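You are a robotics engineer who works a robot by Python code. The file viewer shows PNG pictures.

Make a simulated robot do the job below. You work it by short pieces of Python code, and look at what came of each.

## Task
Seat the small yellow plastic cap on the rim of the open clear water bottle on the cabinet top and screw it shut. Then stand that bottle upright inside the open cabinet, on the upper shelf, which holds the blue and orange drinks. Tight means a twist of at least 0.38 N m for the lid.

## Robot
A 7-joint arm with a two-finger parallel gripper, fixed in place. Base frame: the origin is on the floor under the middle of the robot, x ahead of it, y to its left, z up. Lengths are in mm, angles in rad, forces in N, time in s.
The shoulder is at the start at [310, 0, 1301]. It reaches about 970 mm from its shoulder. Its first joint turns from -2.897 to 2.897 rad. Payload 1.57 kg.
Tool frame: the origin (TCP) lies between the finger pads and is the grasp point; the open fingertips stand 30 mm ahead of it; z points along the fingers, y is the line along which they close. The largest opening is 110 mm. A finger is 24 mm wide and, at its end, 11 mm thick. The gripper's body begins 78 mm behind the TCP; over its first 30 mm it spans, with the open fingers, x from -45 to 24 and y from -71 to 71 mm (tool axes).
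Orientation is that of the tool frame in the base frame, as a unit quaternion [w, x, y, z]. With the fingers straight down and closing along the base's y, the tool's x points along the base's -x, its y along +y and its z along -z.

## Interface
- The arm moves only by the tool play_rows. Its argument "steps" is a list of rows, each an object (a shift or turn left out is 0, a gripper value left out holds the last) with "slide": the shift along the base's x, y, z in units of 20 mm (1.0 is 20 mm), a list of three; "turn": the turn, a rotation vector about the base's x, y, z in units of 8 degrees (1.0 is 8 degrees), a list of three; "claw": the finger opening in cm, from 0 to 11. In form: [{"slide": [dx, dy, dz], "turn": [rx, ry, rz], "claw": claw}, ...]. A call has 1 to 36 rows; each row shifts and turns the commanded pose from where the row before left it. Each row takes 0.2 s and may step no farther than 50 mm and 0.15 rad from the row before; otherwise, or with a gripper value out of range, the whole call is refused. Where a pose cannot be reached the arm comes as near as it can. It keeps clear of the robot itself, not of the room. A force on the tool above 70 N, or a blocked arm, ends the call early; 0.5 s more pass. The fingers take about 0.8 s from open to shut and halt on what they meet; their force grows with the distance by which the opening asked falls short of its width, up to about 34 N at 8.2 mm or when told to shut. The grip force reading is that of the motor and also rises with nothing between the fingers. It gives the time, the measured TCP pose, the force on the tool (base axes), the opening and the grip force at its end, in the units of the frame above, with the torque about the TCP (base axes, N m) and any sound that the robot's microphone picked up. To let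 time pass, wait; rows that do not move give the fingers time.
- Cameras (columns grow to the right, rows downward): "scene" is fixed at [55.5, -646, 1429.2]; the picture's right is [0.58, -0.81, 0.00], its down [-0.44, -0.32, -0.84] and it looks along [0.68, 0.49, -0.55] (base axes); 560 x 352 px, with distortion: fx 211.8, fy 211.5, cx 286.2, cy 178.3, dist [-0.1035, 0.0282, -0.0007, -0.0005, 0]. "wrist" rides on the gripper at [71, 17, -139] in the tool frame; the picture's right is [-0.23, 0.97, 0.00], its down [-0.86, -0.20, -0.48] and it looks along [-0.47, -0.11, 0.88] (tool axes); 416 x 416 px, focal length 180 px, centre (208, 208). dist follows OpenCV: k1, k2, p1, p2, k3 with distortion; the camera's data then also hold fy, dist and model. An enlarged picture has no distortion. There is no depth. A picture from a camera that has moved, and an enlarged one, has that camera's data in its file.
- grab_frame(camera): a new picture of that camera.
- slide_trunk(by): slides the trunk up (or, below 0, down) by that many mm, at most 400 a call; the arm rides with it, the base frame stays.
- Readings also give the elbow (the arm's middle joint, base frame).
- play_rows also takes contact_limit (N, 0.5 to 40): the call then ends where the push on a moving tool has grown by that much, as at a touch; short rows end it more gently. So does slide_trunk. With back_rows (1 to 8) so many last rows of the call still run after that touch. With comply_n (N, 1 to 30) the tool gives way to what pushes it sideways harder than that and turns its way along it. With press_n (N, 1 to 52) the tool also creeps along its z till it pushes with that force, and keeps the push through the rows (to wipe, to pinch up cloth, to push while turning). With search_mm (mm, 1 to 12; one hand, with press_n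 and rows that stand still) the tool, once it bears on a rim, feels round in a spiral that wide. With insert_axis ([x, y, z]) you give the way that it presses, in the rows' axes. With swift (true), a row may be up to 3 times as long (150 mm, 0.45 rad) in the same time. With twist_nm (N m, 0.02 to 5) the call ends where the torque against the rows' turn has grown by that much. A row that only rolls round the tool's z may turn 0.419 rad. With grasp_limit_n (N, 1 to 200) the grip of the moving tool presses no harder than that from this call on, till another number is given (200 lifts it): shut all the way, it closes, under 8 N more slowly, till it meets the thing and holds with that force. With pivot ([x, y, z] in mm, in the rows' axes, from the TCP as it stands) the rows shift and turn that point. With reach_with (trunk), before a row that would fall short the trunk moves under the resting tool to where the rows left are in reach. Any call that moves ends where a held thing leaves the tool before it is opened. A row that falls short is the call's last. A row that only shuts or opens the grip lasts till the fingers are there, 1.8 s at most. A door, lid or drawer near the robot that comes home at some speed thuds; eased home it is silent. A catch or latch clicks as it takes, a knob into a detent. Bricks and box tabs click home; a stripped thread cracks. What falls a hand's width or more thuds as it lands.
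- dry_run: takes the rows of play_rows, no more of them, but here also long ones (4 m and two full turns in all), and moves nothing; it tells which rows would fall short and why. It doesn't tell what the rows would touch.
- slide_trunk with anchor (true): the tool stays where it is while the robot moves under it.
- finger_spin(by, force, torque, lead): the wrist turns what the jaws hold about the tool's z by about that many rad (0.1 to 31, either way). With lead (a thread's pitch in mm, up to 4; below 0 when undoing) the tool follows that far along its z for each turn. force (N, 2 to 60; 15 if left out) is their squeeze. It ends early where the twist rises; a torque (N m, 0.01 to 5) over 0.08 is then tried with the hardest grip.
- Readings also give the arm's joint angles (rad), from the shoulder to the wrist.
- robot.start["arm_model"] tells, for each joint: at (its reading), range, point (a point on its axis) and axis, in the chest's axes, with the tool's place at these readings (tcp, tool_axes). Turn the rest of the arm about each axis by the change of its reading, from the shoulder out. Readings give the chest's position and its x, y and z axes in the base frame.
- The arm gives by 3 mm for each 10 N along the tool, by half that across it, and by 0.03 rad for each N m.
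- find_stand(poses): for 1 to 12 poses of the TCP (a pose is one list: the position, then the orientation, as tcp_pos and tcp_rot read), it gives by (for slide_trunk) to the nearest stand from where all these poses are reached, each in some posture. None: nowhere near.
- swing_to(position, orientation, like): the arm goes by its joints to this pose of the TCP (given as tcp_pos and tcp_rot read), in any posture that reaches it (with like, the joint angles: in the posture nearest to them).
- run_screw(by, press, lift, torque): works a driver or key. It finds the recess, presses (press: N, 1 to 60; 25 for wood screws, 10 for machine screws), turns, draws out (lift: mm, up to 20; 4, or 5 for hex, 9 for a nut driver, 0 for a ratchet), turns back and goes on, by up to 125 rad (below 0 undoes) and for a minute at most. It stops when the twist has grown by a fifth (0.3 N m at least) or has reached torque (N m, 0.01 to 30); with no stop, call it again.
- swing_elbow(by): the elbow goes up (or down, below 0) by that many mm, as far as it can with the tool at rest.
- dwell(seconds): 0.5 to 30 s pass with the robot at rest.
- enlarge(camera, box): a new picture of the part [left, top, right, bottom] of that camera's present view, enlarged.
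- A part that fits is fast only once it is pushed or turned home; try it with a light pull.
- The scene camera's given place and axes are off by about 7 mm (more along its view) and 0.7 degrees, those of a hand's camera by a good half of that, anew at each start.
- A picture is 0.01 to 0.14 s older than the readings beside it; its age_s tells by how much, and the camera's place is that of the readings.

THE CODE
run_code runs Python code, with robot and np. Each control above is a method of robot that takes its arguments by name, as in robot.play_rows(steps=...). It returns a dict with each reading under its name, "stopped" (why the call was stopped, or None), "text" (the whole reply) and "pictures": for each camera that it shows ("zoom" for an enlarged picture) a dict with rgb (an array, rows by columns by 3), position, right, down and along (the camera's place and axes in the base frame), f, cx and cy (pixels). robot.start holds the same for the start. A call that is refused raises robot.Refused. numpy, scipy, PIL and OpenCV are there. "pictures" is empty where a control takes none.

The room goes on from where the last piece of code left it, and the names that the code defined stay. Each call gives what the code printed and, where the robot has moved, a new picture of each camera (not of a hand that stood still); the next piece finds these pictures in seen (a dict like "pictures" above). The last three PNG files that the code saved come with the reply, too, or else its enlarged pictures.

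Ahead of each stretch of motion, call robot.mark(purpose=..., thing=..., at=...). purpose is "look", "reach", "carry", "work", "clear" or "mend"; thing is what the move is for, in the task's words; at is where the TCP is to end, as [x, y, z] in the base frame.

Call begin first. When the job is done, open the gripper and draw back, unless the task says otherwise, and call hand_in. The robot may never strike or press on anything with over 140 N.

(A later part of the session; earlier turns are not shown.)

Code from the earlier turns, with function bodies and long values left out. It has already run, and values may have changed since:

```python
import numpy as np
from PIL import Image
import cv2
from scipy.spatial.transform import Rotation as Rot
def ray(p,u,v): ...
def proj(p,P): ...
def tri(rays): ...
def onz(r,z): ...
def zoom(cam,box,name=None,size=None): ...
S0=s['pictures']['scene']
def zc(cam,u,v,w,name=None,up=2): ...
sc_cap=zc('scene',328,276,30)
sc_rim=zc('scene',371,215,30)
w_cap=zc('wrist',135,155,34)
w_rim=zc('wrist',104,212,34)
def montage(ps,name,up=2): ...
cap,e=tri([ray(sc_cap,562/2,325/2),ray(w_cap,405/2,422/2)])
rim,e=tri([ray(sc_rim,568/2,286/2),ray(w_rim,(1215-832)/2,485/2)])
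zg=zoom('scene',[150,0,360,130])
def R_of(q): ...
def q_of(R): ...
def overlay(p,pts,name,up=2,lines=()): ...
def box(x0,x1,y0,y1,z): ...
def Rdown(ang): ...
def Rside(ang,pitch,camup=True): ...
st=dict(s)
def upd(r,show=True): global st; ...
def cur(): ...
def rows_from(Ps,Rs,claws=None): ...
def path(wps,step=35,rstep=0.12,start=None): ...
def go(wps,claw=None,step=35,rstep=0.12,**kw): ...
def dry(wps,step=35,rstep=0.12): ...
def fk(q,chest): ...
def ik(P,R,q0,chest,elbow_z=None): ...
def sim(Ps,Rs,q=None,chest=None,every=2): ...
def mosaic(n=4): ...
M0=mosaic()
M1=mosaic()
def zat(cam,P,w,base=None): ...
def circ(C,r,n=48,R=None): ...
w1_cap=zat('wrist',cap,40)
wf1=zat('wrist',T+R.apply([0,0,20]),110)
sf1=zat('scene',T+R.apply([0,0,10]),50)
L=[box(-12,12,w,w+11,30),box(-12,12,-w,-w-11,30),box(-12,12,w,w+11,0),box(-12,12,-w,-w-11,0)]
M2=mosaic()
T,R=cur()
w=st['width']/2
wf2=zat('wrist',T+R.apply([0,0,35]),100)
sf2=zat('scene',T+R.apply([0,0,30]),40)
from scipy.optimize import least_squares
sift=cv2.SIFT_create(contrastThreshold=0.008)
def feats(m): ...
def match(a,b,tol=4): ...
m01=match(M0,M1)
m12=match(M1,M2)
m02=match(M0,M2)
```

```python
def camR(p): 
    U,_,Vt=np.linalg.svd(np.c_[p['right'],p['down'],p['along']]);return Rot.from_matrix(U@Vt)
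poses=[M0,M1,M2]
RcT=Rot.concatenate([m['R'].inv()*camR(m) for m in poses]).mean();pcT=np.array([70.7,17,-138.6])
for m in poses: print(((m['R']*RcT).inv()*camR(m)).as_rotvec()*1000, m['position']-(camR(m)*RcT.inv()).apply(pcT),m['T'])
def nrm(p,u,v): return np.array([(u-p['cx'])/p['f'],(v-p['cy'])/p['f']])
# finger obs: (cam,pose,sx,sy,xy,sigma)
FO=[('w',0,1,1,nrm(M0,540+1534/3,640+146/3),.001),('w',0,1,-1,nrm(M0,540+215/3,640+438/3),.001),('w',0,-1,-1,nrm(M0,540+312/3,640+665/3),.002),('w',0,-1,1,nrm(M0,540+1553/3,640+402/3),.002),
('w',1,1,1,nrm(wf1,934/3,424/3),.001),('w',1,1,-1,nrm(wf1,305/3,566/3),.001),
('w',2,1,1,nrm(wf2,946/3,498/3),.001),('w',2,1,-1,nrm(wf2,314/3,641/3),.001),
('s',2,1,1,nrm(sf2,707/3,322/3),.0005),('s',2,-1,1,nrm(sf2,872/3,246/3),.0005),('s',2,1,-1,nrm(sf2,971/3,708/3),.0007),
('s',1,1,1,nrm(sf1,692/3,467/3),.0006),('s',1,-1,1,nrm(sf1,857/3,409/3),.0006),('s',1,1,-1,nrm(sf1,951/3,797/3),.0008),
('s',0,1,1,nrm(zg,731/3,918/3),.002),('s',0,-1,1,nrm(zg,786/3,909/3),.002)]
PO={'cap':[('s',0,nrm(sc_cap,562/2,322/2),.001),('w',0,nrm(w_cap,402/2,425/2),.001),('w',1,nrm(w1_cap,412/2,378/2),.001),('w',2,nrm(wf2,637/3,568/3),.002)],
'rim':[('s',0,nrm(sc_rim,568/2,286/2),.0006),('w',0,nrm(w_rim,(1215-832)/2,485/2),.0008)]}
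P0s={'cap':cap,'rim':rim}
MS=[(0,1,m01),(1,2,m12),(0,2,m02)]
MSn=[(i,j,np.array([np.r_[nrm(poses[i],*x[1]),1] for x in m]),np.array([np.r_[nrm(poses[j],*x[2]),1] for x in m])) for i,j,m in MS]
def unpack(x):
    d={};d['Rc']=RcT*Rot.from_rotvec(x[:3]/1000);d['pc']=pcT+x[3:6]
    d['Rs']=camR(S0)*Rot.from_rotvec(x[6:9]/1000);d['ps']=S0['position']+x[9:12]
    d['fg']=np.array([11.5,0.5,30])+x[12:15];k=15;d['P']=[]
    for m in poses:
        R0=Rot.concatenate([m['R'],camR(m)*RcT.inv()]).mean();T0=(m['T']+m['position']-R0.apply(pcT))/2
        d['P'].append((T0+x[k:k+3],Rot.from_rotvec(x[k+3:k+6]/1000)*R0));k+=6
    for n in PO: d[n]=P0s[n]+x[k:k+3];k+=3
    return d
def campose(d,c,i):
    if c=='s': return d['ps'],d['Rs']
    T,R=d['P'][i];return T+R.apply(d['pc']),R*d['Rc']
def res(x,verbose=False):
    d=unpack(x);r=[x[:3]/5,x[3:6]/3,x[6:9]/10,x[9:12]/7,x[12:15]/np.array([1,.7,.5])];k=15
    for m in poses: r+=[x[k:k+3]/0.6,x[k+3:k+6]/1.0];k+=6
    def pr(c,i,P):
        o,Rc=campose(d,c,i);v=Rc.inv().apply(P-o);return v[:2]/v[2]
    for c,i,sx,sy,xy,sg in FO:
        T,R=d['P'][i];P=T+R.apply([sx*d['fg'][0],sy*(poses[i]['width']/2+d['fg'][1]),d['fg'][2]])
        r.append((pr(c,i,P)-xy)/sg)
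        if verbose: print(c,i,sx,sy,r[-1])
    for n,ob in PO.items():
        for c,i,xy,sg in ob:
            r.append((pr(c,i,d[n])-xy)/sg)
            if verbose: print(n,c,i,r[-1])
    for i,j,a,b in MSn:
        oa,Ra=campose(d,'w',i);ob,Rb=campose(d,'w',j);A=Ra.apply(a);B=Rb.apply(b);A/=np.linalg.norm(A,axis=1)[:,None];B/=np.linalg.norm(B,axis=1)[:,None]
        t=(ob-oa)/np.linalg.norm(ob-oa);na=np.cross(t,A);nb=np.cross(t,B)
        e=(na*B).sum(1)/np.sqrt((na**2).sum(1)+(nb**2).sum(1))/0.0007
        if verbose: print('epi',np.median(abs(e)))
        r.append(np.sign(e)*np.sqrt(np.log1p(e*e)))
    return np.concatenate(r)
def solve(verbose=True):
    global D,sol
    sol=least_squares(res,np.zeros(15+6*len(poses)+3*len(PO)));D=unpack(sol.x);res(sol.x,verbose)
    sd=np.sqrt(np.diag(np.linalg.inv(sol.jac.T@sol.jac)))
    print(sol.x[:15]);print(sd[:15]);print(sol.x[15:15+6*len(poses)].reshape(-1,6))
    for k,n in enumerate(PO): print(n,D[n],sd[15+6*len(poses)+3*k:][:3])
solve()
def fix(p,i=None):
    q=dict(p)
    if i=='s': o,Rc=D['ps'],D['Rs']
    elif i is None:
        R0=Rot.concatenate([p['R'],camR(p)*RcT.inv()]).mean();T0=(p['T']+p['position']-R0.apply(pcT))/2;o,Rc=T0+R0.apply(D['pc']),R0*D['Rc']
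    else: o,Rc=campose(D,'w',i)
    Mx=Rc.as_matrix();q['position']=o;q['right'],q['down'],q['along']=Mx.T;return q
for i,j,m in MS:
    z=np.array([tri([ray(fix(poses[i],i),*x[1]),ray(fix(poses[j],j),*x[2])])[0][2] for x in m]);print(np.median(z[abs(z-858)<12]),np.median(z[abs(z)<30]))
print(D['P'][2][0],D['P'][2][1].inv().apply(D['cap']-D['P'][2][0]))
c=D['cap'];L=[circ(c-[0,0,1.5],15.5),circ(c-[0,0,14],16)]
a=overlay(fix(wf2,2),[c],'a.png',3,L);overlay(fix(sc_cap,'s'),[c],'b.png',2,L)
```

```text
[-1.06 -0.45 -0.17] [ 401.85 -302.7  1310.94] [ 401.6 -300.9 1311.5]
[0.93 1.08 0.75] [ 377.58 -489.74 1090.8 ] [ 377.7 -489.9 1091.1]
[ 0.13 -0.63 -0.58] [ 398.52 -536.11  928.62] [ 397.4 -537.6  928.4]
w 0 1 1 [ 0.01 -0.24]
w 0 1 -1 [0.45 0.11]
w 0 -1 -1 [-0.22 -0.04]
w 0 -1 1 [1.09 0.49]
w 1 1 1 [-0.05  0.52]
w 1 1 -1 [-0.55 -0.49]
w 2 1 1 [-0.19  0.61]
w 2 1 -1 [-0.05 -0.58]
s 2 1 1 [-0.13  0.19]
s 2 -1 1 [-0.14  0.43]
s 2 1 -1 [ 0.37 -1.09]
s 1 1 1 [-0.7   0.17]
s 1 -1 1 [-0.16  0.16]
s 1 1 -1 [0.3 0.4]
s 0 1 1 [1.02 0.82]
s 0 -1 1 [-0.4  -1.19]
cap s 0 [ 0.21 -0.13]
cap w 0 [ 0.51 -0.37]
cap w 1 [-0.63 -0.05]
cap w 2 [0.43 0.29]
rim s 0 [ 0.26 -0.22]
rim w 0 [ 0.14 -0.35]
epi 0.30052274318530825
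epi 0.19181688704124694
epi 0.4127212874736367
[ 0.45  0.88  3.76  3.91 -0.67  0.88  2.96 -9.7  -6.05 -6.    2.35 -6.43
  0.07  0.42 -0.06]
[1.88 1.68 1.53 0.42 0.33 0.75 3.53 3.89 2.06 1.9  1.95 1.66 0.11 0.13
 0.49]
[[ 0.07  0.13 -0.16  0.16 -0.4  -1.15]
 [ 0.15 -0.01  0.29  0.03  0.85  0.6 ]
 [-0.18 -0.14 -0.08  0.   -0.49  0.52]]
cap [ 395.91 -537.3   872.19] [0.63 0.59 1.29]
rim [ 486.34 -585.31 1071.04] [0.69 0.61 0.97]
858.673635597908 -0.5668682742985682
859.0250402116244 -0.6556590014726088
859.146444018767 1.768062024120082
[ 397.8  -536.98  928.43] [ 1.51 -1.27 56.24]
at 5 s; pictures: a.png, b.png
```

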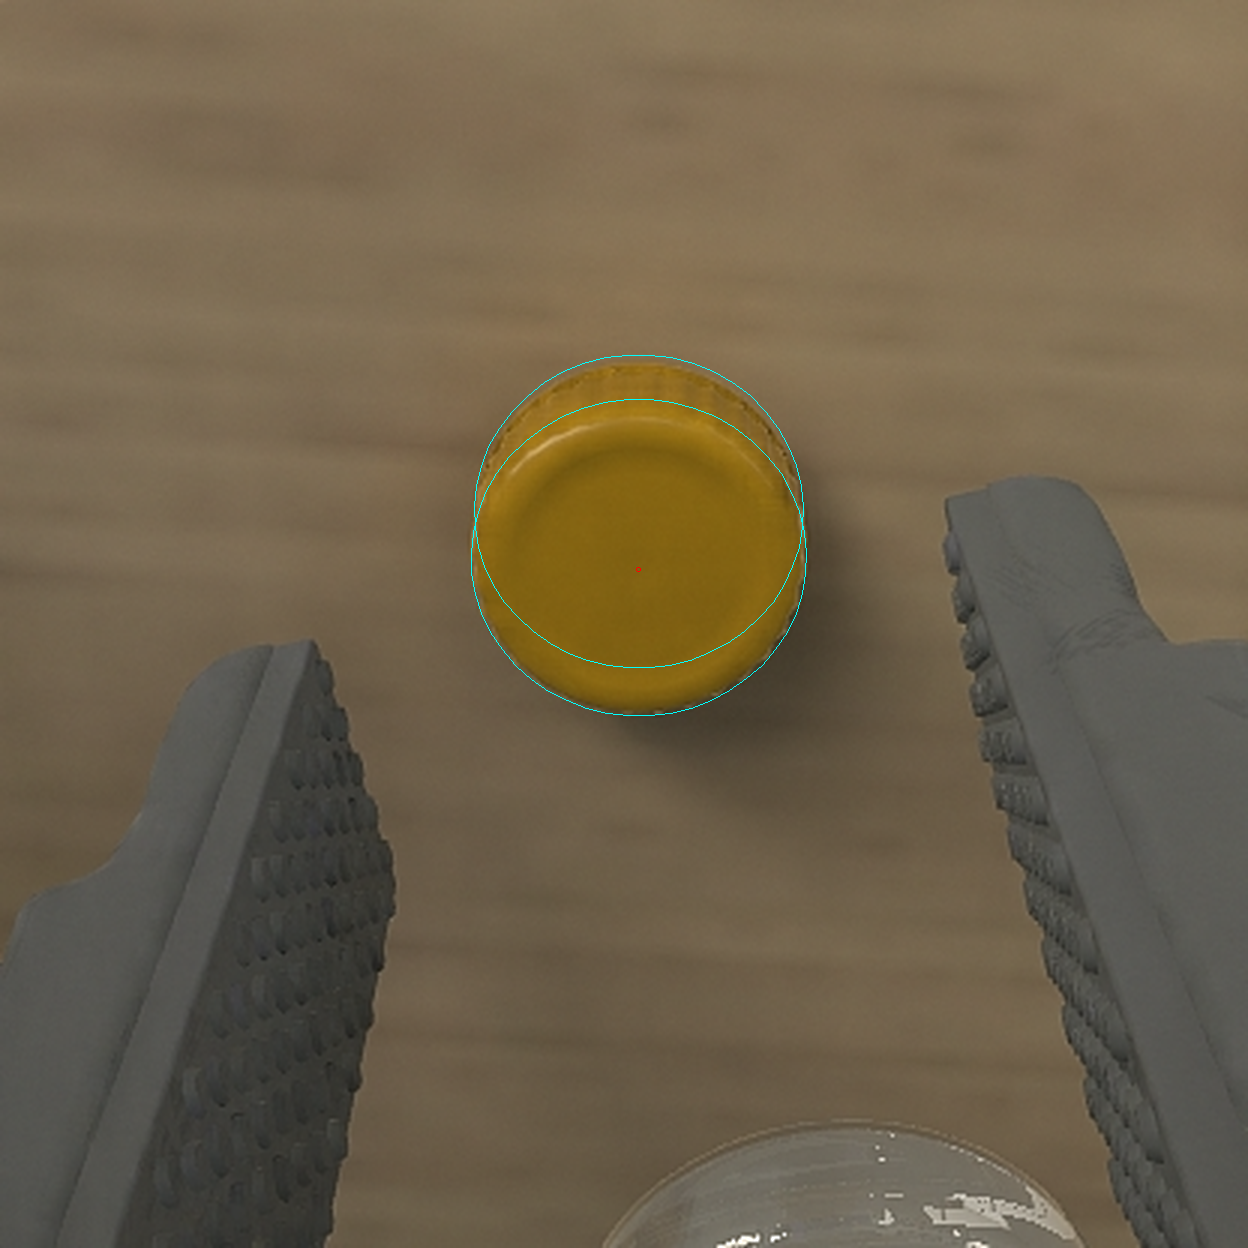

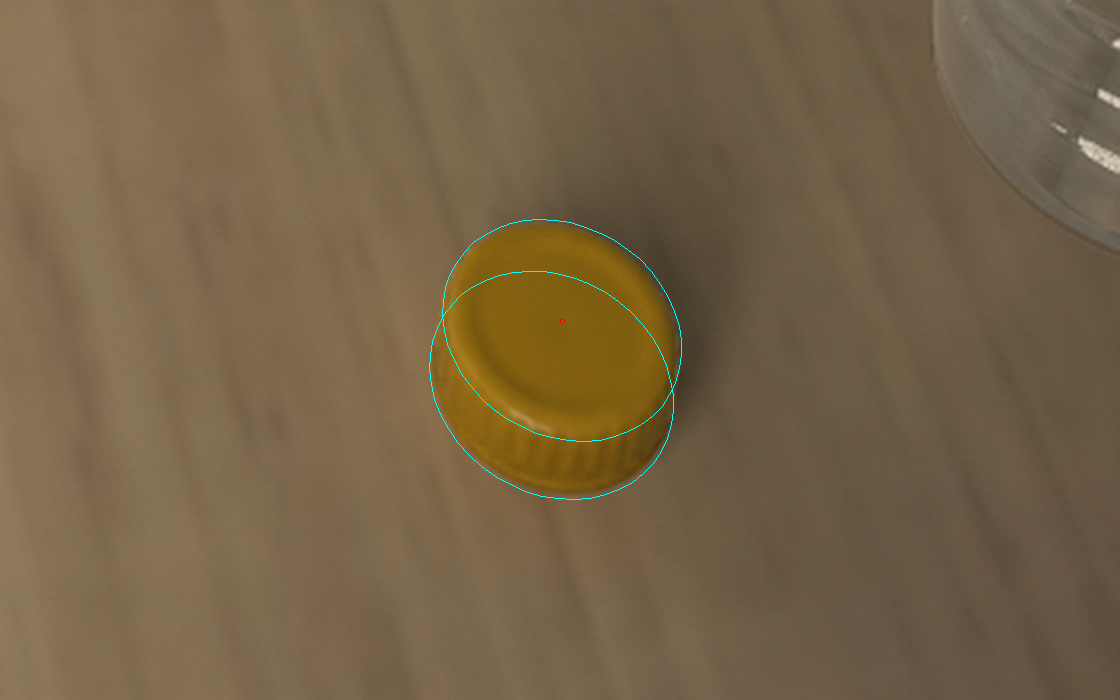

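```python
T,R=cur()
r=go([(T+[-1.7,-0.3,-37.4],Rdown(152))],claw=4.2,step=12)
def snap(P,ww=100,sw=30):
    T,R=cur();a=zat('wrist',P,ww);b=zat('scene',P,sw,fix(S0,'s'));return a,b
def tool_cam(p):
    q=dict(p);q['position']=D['pc'];q['right'],q['down'],q['along']=D['Rc'].as_matrix().T;return q
T,R=cur()
wf3,sf3=snap(T+R.apply([0,0,22]),70)
ct=np.array([0,0,T[2]-872.2])
overlay(tool_cam(wf3),[ct],'a.png',3,[circ(ct+[0,0,1.5],15.3),circ(ct+[0,0,13],15.7)])
T0=(T+wf3['position']-R.apply(pcT))/2;print(T0)
T=T0;w=st['width']/2+0.9
overlay(fix(sf3,'s'),[],'b.png',3,[box(-11.6,11.6,w,w+10,30),box(-11.6,11.6,-w,-w-10,30)])
```

```text
clock: 5.8
tcp_pos: [397.7, -539.2, 892.2]
tcp_rot: [0.0, 0.242, 0.97, 0.001]
force: [0.2, 0.3, 0.8]
moment: [-0.02, 0.01, -0.01]
width: 41.9
grasp_force: 0.0
joint angles: [0.67, 1.347, 1.763, 1.545, 1.794, 1.379, 1.37]
elbow: [575.4, -259.1, 1208.6]
joints allow a turn about the tool's z of: [1.571, -4.712]
trunk travel left (down, up): [-476.0, 134.0]
chest position: [311.2, -1.2, 1299.8]
chest axes: [[1.0, 0.0, -0.0005], [0.0, 1.0, 0.0008], [0.0005, -0.0008, 1.0]]
[ 397.45 -538.32  891.47]
at 6 s; pictures: scene, wrist, a.png, b.png
```

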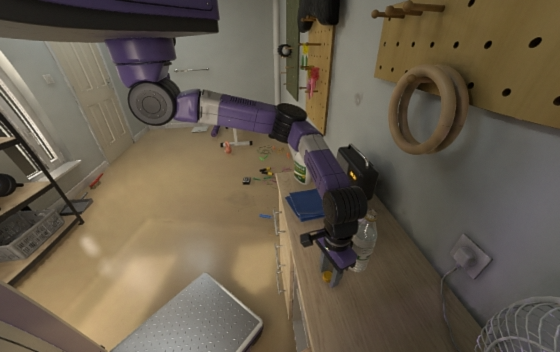

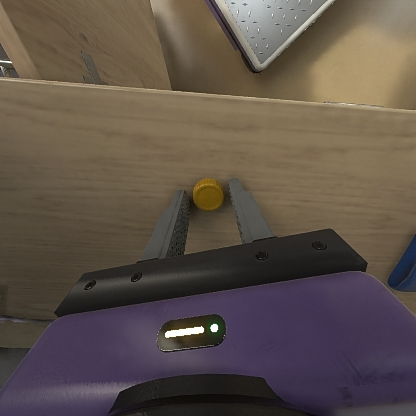

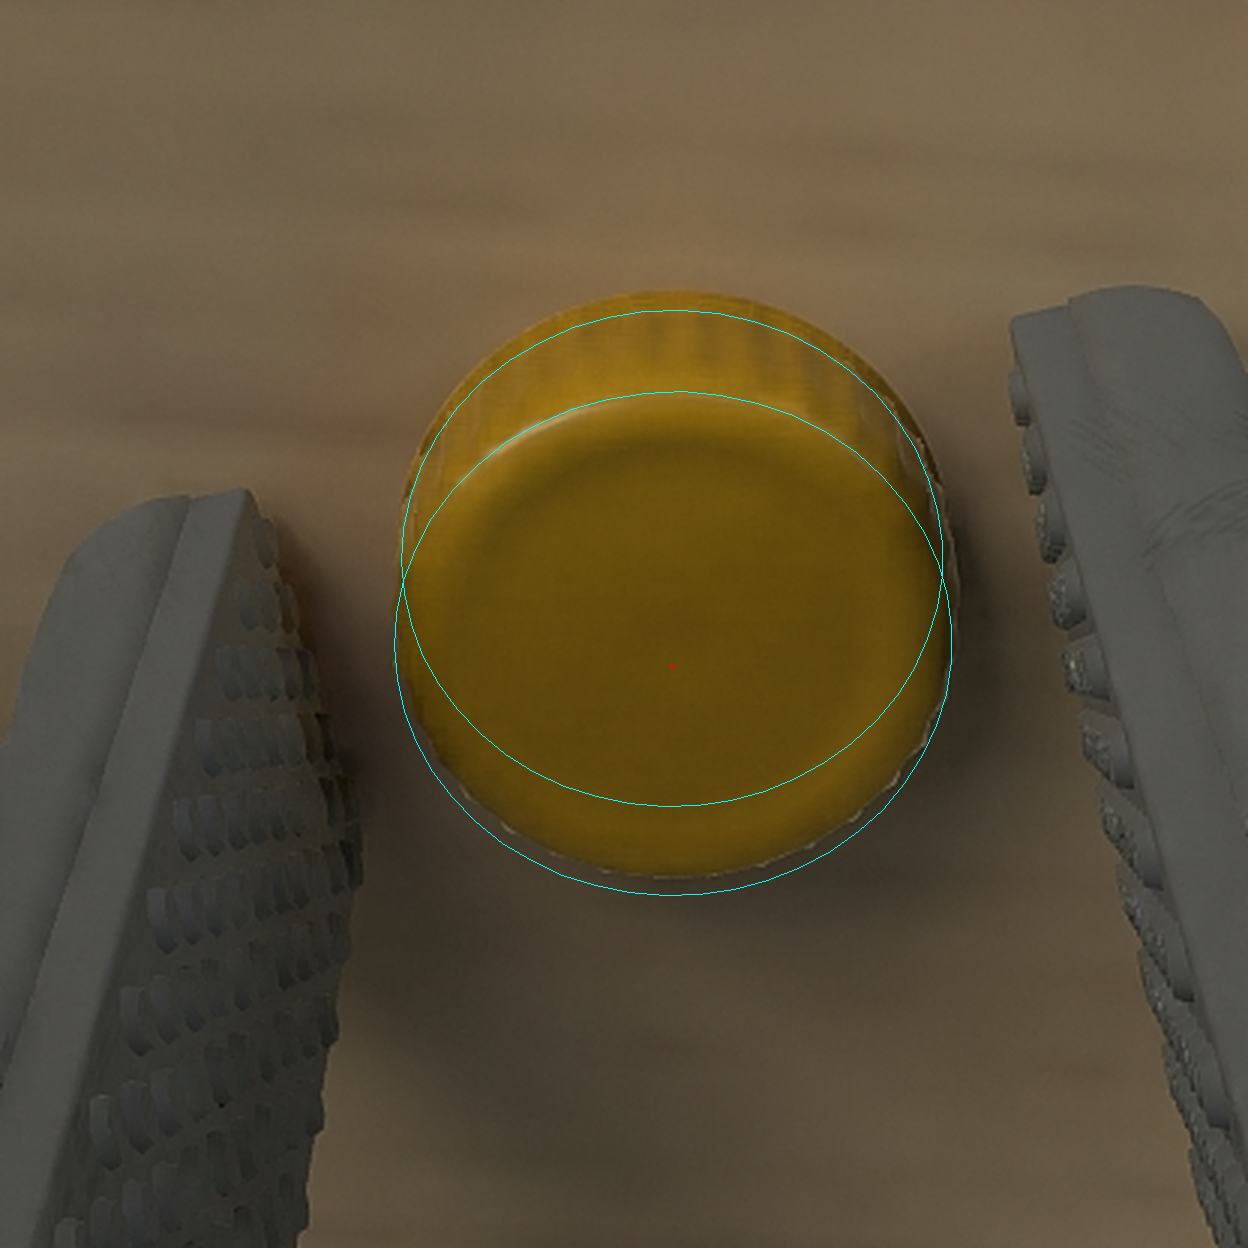

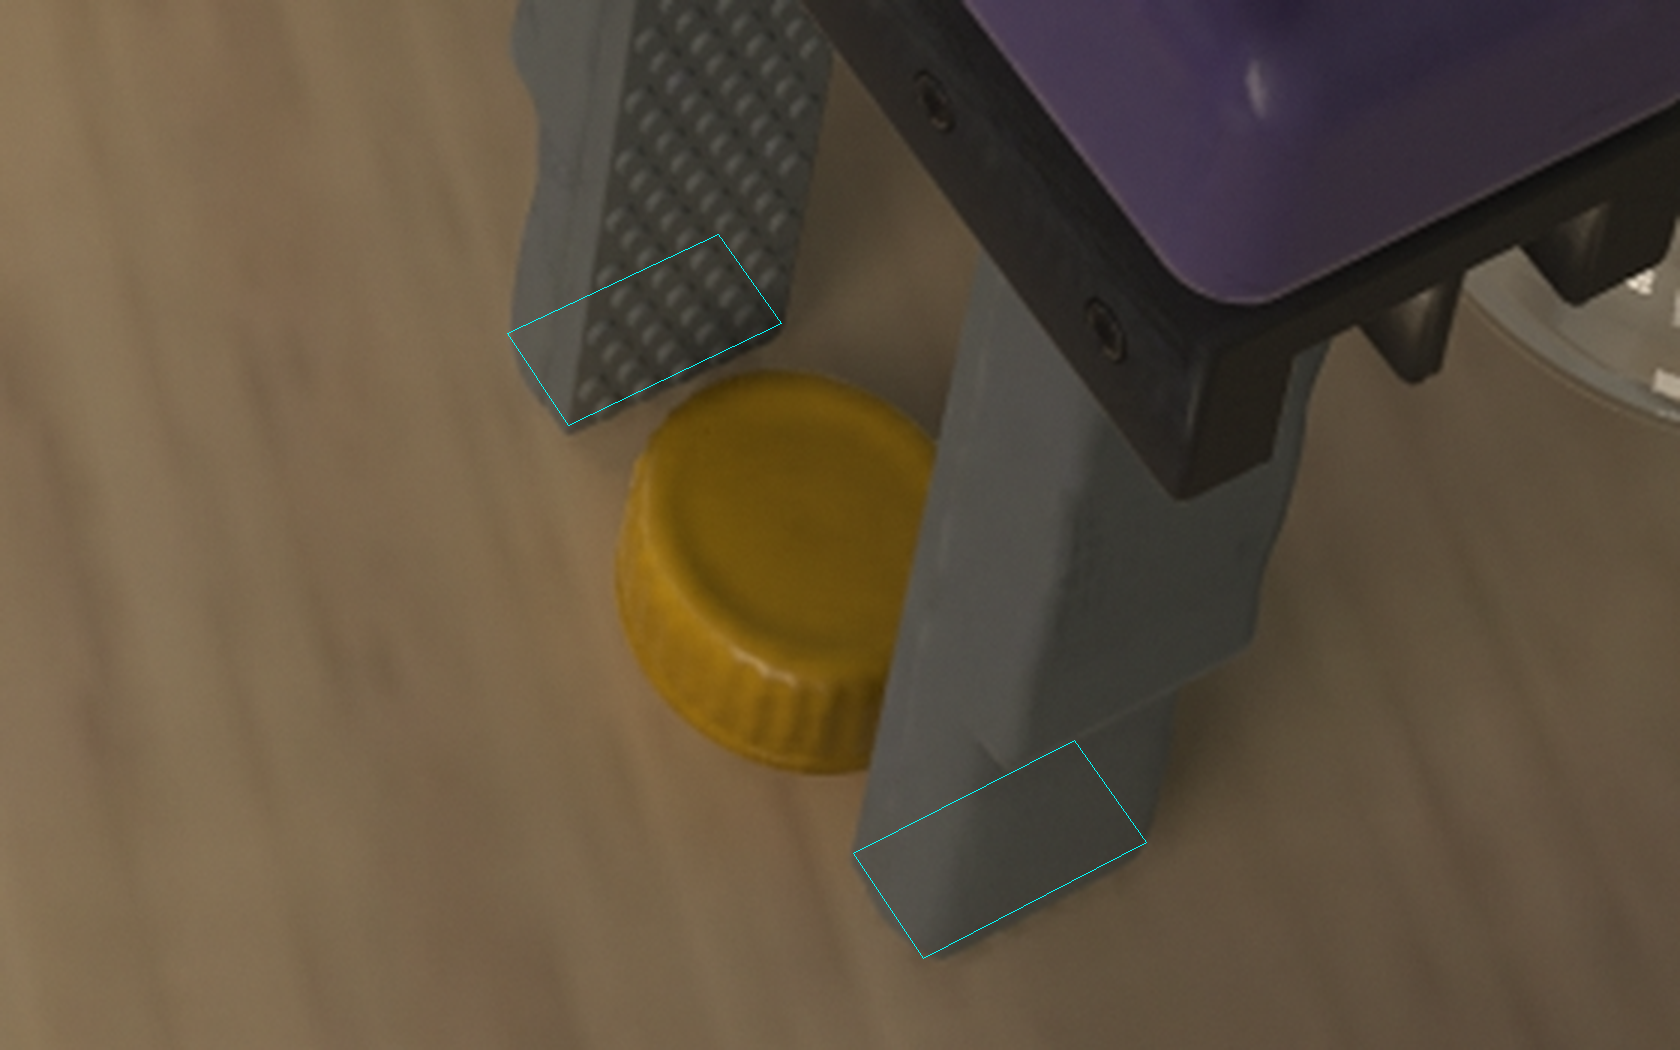

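```python
T,R=cur();d=R.apply([1.4,0,0.3])
r=upd(robot.play_rows(steps=[{'slide':list(d/20),'claw':3.8},{'claw':0}],grasp_limit_n=20))
T,R=cur()
wf4,sf4=snap(T+R.apply([0,0,22]),70)
ct=np.array([0,0,18.7])
overlay(tool_cam(wf4),[ct],'a.png',3,[circ(ct+[0,0,1.5],15.3),circ(ct+[0,0,13],15.7)])
T0=(T+wf4['position']-R.apply(pcT))/2;print(T0)
T=T0;w=st['width']/2+0.9
overlay(fix(sf4,'s'),[],'b.png',3,[box(-11.6,11.6,w,w+10,30),box(-11.6,11.6,-w,-w-10,30)])
```

```text
clock: 7.3
tcp_pos: [395.0, -538.0, 890.7]
tcp_rot: [0.003, 0.242, 0.97, -0.001]
force: [0.7, -0.1, 1.2]
moment: [-0.03, 0.01, 0.01]
width: 30.8
grasp_force: 18.9
joint angles: [0.667, 1.346, 1.766, 1.557, 1.803, 1.377, 1.36]
elbow: [578.4, -259.8, 1210.6]
joints allow a turn about the tool's z of: [1.571, -4.712]
trunk travel left (down, up): [-476.0, 134.0]
chest position: [311.2, -1.1, 1299.8]
chest axes: [[1.0, 0.0, -0.0005], [0.0, 1.0, 0.0008], [0.0005, -0.0008, 1.0]]
[ 395.33 -537.39  891.03]
at 7 s; pictures: scene, wrist, a.png, b.png
```

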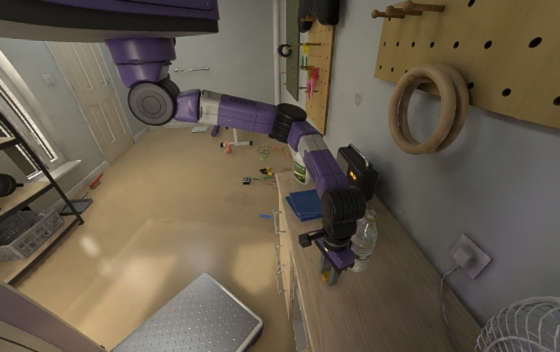

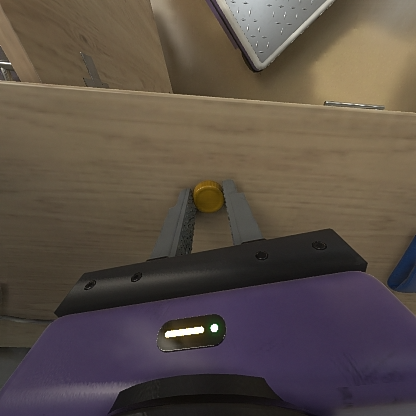

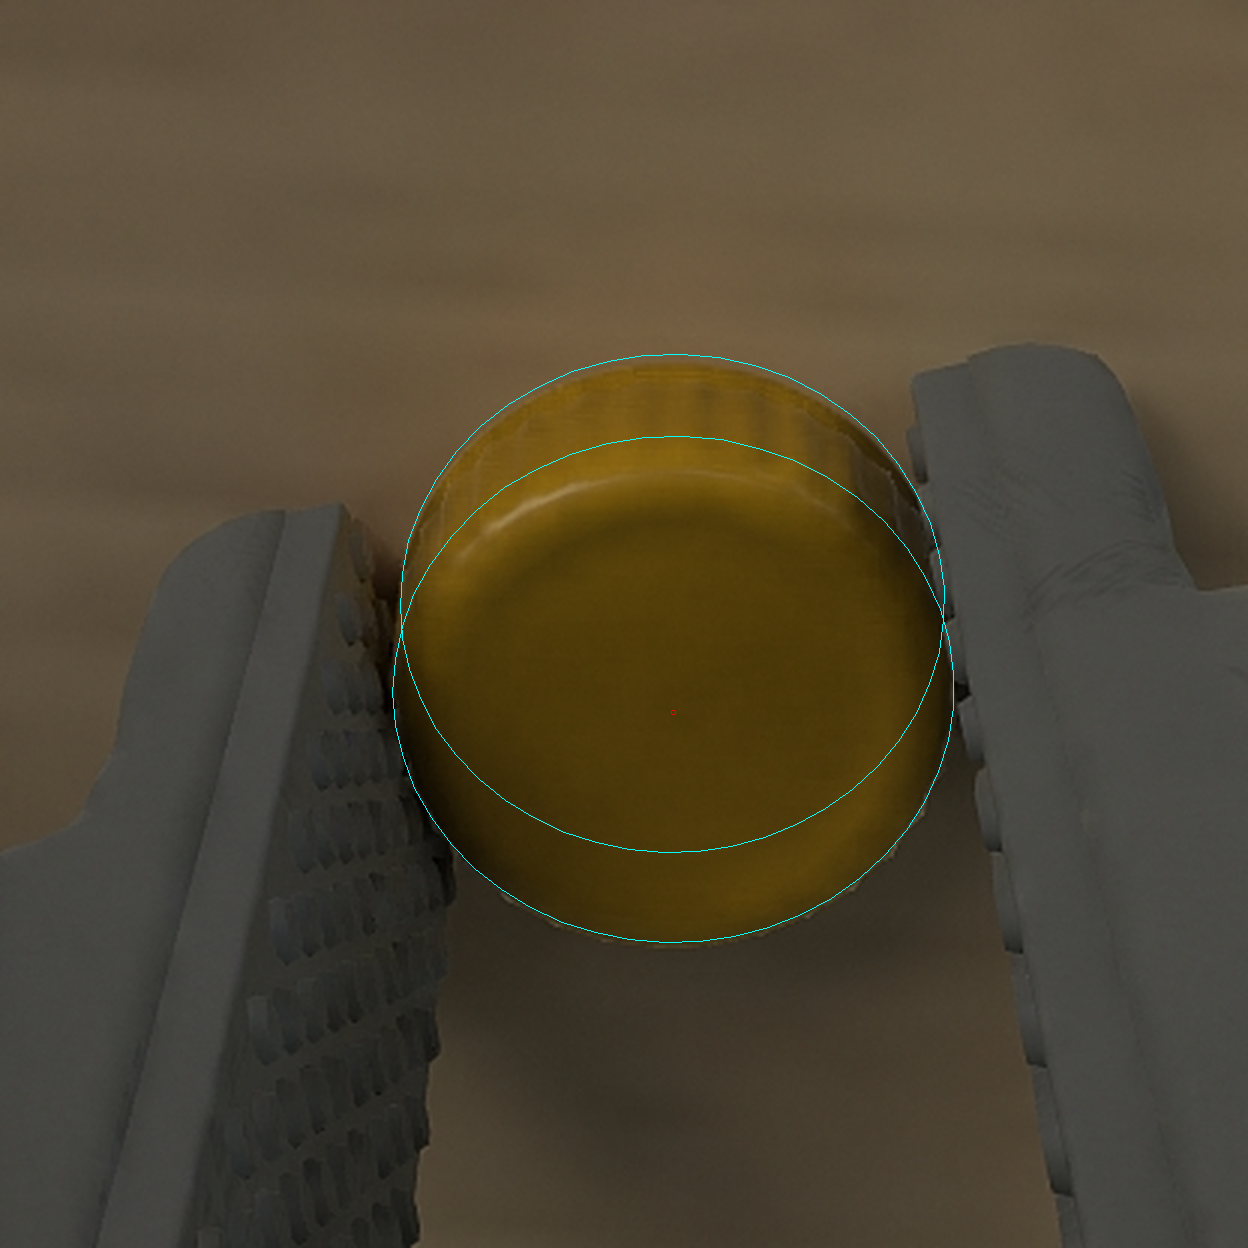

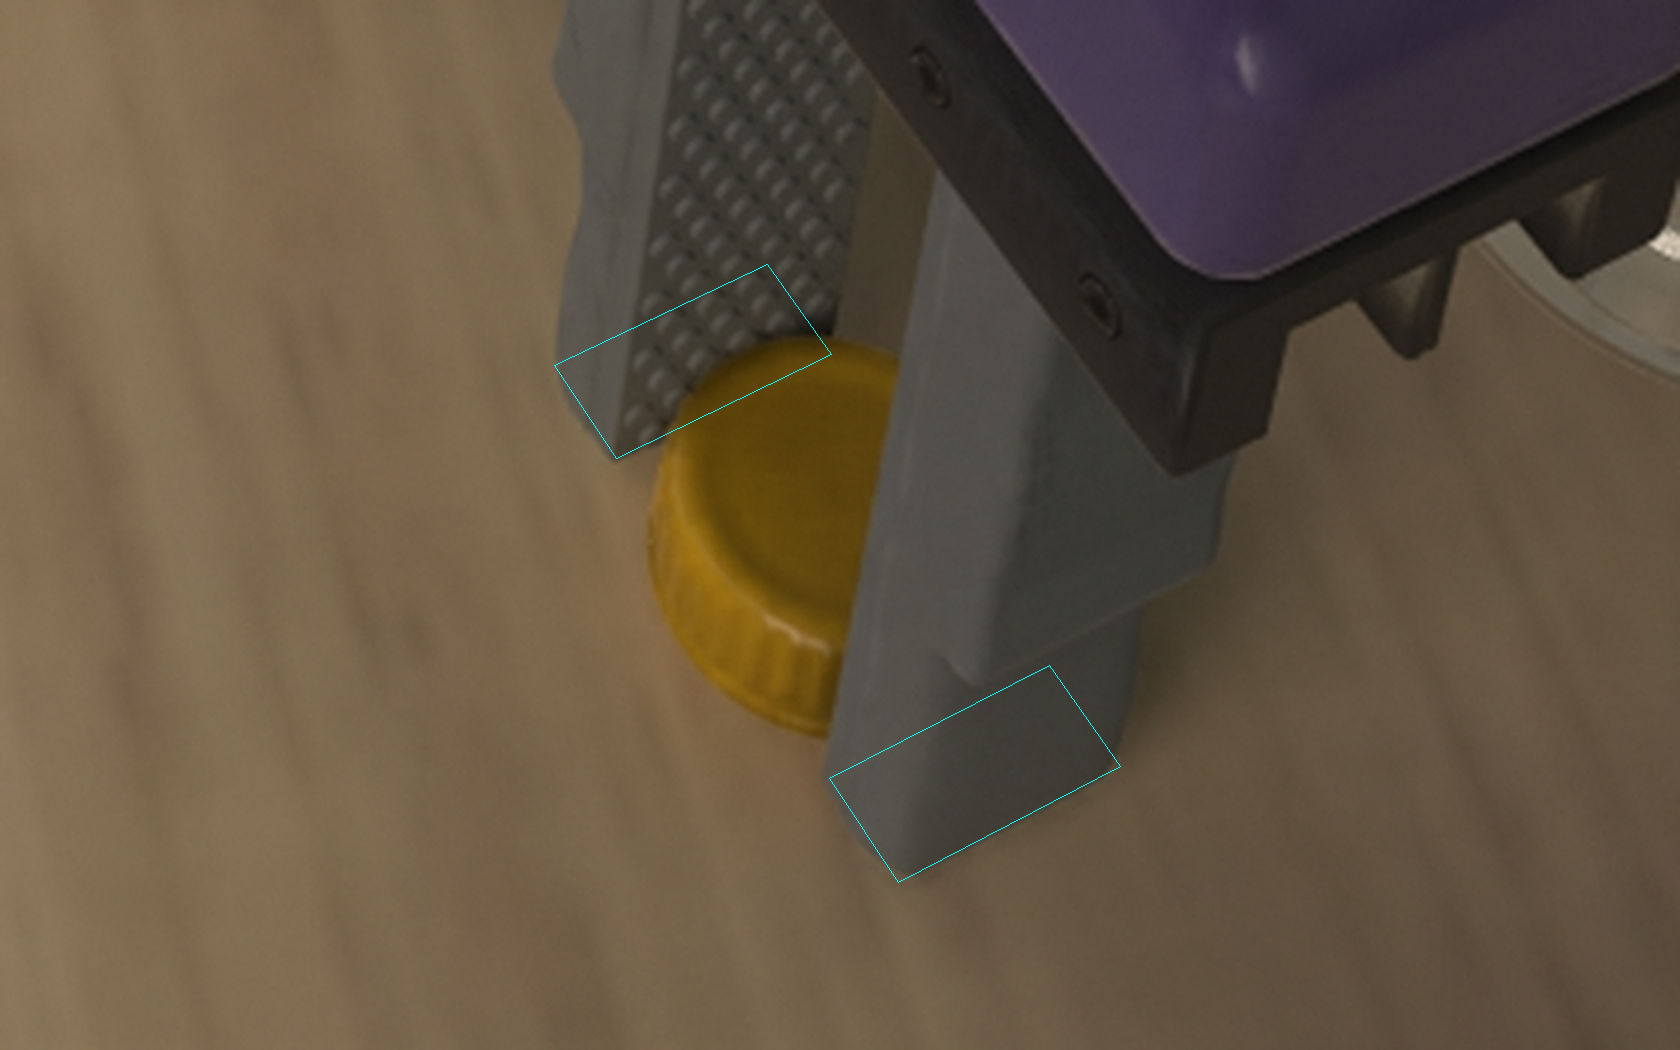

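```python
from scipy.interpolate import PchipInterpolator
Aax=np.array([1,1,0])/2**.5;Nax=np.array([1,-1,0])/2**.5
o,dv=ray(fix(S0,'s'),420,110)
for n_ in (900,950): print('ring',o+dv*(n_-o@Nax)/(dv@Nax))
T,R=cur();rim=D['rim'].copy()
n=32
w=np.r_[0,0,0.15,0.5,np.ones(27),0.6];hd=152+np.r_[0,np.cumsum(w)]/w.sum()*226
i=np.arange(n+1)
z=PchipInterpolator([0,1,4,10,17,24,32],[T[2],T[2]+15,1005,1090,1130,1133,1115])(i)
f=PchipInterpolator([0,9,14,20,27,32],[0,0,0.15,0.62,0.98,1])(i)
Ps=np.c_[T[0]+f*(rim[0]-395.4),T[1]+f*(rim[1]+537.4),z];Rs=[Rdown(h) for h in hd]
rows=rows_from(Ps,Rs)
print(robot.dry_run(steps=rows)['text'])
q=sim(Ps,Rs,every=4)
```

```text
ring [ 666.29 -606.51 1291.07]
ring [ 741.53 -601.97 1275.  ]
every row is in reach
0 [ 395. -538.  891.] [0.67 1.34 1.77 1.55 1.8  1.38 1.37] 0.0 elbow [ 577. -260. 1208.] wrist [ 395. -538. 1134.]
4 [ 395. -538. 1005.] [0.65 1.49 1.63 1.65 1.65 1.52 1.24] 0.0 elbow [ 591. -260. 1269.] wrist [ 395. -538. 1248.]
8 [ 395. -538. 1070.] [0.65 1.57 1.54 1.66 1.57 1.6  0.68] 0.0 elbow [ 592. -261. 1302.] wrist [ 395. -538. 1313.]
12 [ 401. -541. 1106.] [0.65 1.62 1.5  1.63 1.51 1.64 0.14] 0.0 elbow [ 592. -260. 1323.] wrist [ 401. -541. 1349.]
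16 [ 421. -552. 1128.] [ 0.64  1.66  1.48  1.56  1.48  1.66 -0.35] 0.0 elbow [ 592. -259. 1338.] wrist [ 421. -552. 1371.]
20 [ 451. -568. 1132.] [ 0.64  1.68  1.5   1.46  1.47  1.65 -0.8 ] 0.0 elbow [ 591. -259. 1344.] wrist [ 451. -568. 1375.]
24 [ 475. -580. 1133.] [ 0.65  1.69  1.52  1.37  1.47  1.64 -1.28] 0.0 elbow [ 589. -260. 1347.] wrist [ 475. -580. 1376.]
28 [ 485. -585. 1128.] [ 0.65  1.69  1.54  1.33  1.46  1.63 -1.8 ] 0.0 elbow [ 588. -261. 1348.] wrist [ 485. -585. 1371.]
32 [ 486. -586. 1115.] [ 0.65  1.68  1.57  1.33  1.46  1.6  -2.3 ] 0.0 elbow [ 588. -261. 1344.] wrist [ 486. -586. 1358.]
at 7 s; pictures: scene, wrist
```

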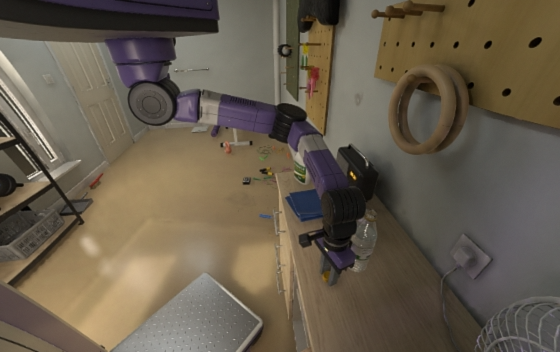

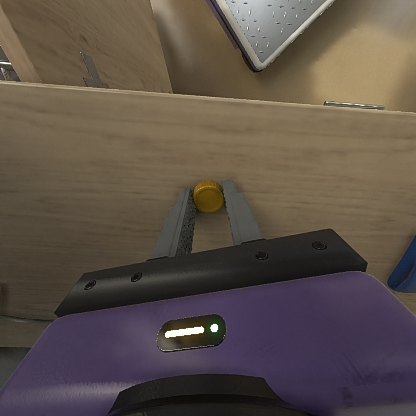

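```python
zr=zoom('scene',[340,0,560,170]);montage([zr],'a.png',2)
Sf=fix(S0,'s')
def an(P): P=np.array(P);return np.array([P@Aax,P@Nax,P[2]])
def xyz(a,n,z): return a*Aax+n*Nax+np.array([0,0,z])
def onpl(r,ax,val): o,d=r;return o+d*(val-o@ax)/(d@ax)
print('back edge',an(onz(ray(Sf,1130/3,590/3),859)),an(onz(ray(Sf,1450/3,990/3),859)))
print('front edge',an(onz(ray(fix(M1,1),0,474),859)),an(onz(ray(fix(M1,1),1660,593),859)))
for nb in (960,980):
    b=onpl(ray(Sf,1330/3,25/3),Nax,nb);t=onpl(ray(Sf,1222/3,18/3),Aax,b@Aax);print(an(b),an(t))
    print('ring peg tip',an(onpl(ray(Sf,1235/3,237/3),Nax,t@Nax)))
print(an(rim))
```

```text
back edge [232.77 989.73 859.  ] [-304.77  992.5   859.  ]
front edge [-465.34  575.86  859.  ] [329.71 576.31 859.  ]
[ 133.75  960.   1514.24] [ 133.75  861.27 1513.6 ]
ring peg tip [  54.27  861.27 1362.03]
[ 157.33  980.   1518.14] [ 157.33  877.07 1517.46]
ring peg tip [  74.46  877.07 1359.45]
[ -69.98  757.77 1071.04]
at 7 s; pictures: a.png
```

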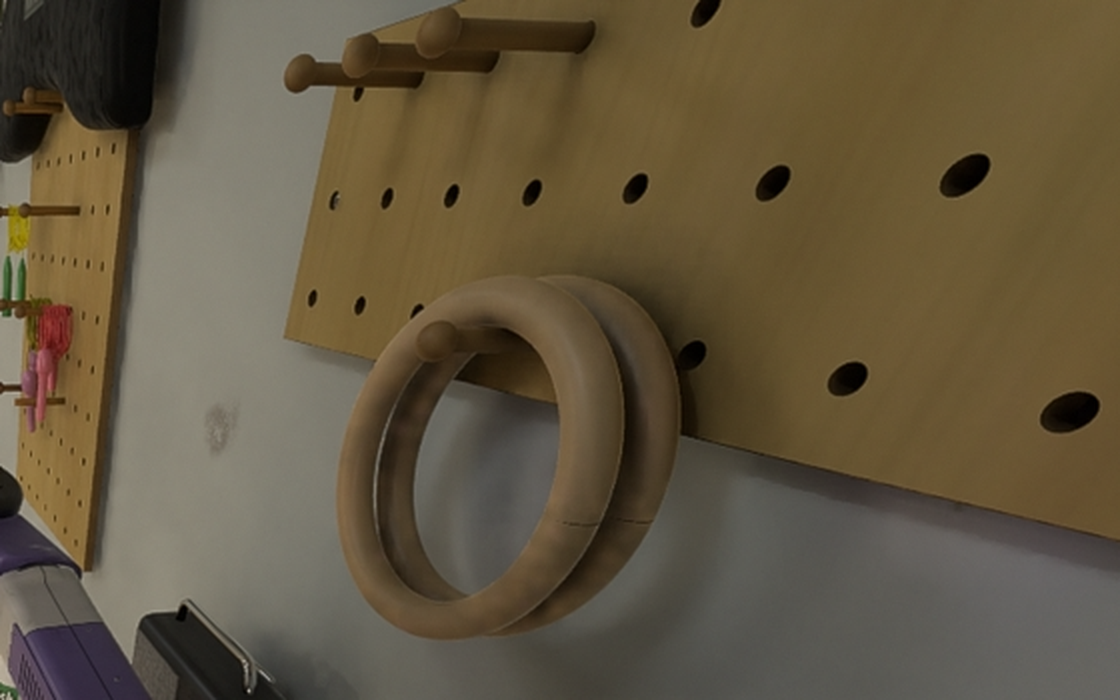

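```python
robot.mark(purpose='carry',thing='small yellow plastic cap',at=[486.3,-585.3,1098])
r=upd(robot.play_rows(steps=rows))
T,R=cur()
M5=mosaic()
wf5,sf5=snap(T+R.apply([0,0,38]),70,36)
overlay(tool_cam(wf5),[ct],'a.png',3,[circ(ct+[0,0,1.5],15.3),circ(ct+[0,0,13],15.7)])
T0=(T+wf5['position']-R.apply(pcT))/2;print(T0)
T=T0;w=st['width']/2+0.9
overlay(fix(sf5,'s'),[],'b.png',3,[box(-11.6,11.6,w,w+10,30),box(-11.6,11.6,-w,-w-10,30),circ(T+R.apply([0,0,31.8]),15.7),circ(rim,12.7)])
```

```text
clock: 14.2
tcp_pos: [486.0, -584.4, 1113.7]
tcp_rot: [0.0, 0.988, 0.158, 0.0]
force: [-0.7, -0.7, 0.2]
moment: [-0.05, 0.0, -0.02]
width: 30.8
grasp_force: 18.8
joint angles: [0.648, 1.686, 1.571, 1.344, 1.459, 1.595, -2.311]
elbow: [588.0, -259.2, 1346.3]
joints allow a turn about the tool's z of: [5.236, -0.698]
trunk travel left (down, up): [-476.0, 134.0]
chest position: [310.0, -0.7, 1301.2]
chest axes: [[1.0, 0.0, -0.0005], [0.0, 1.0, 0.0008], [0.0005, -0.0008, 1.0]]
[ 486.31 -584.25 1113.85]
at 14 s; pictures: scene, wrist, a.png, b.png
```

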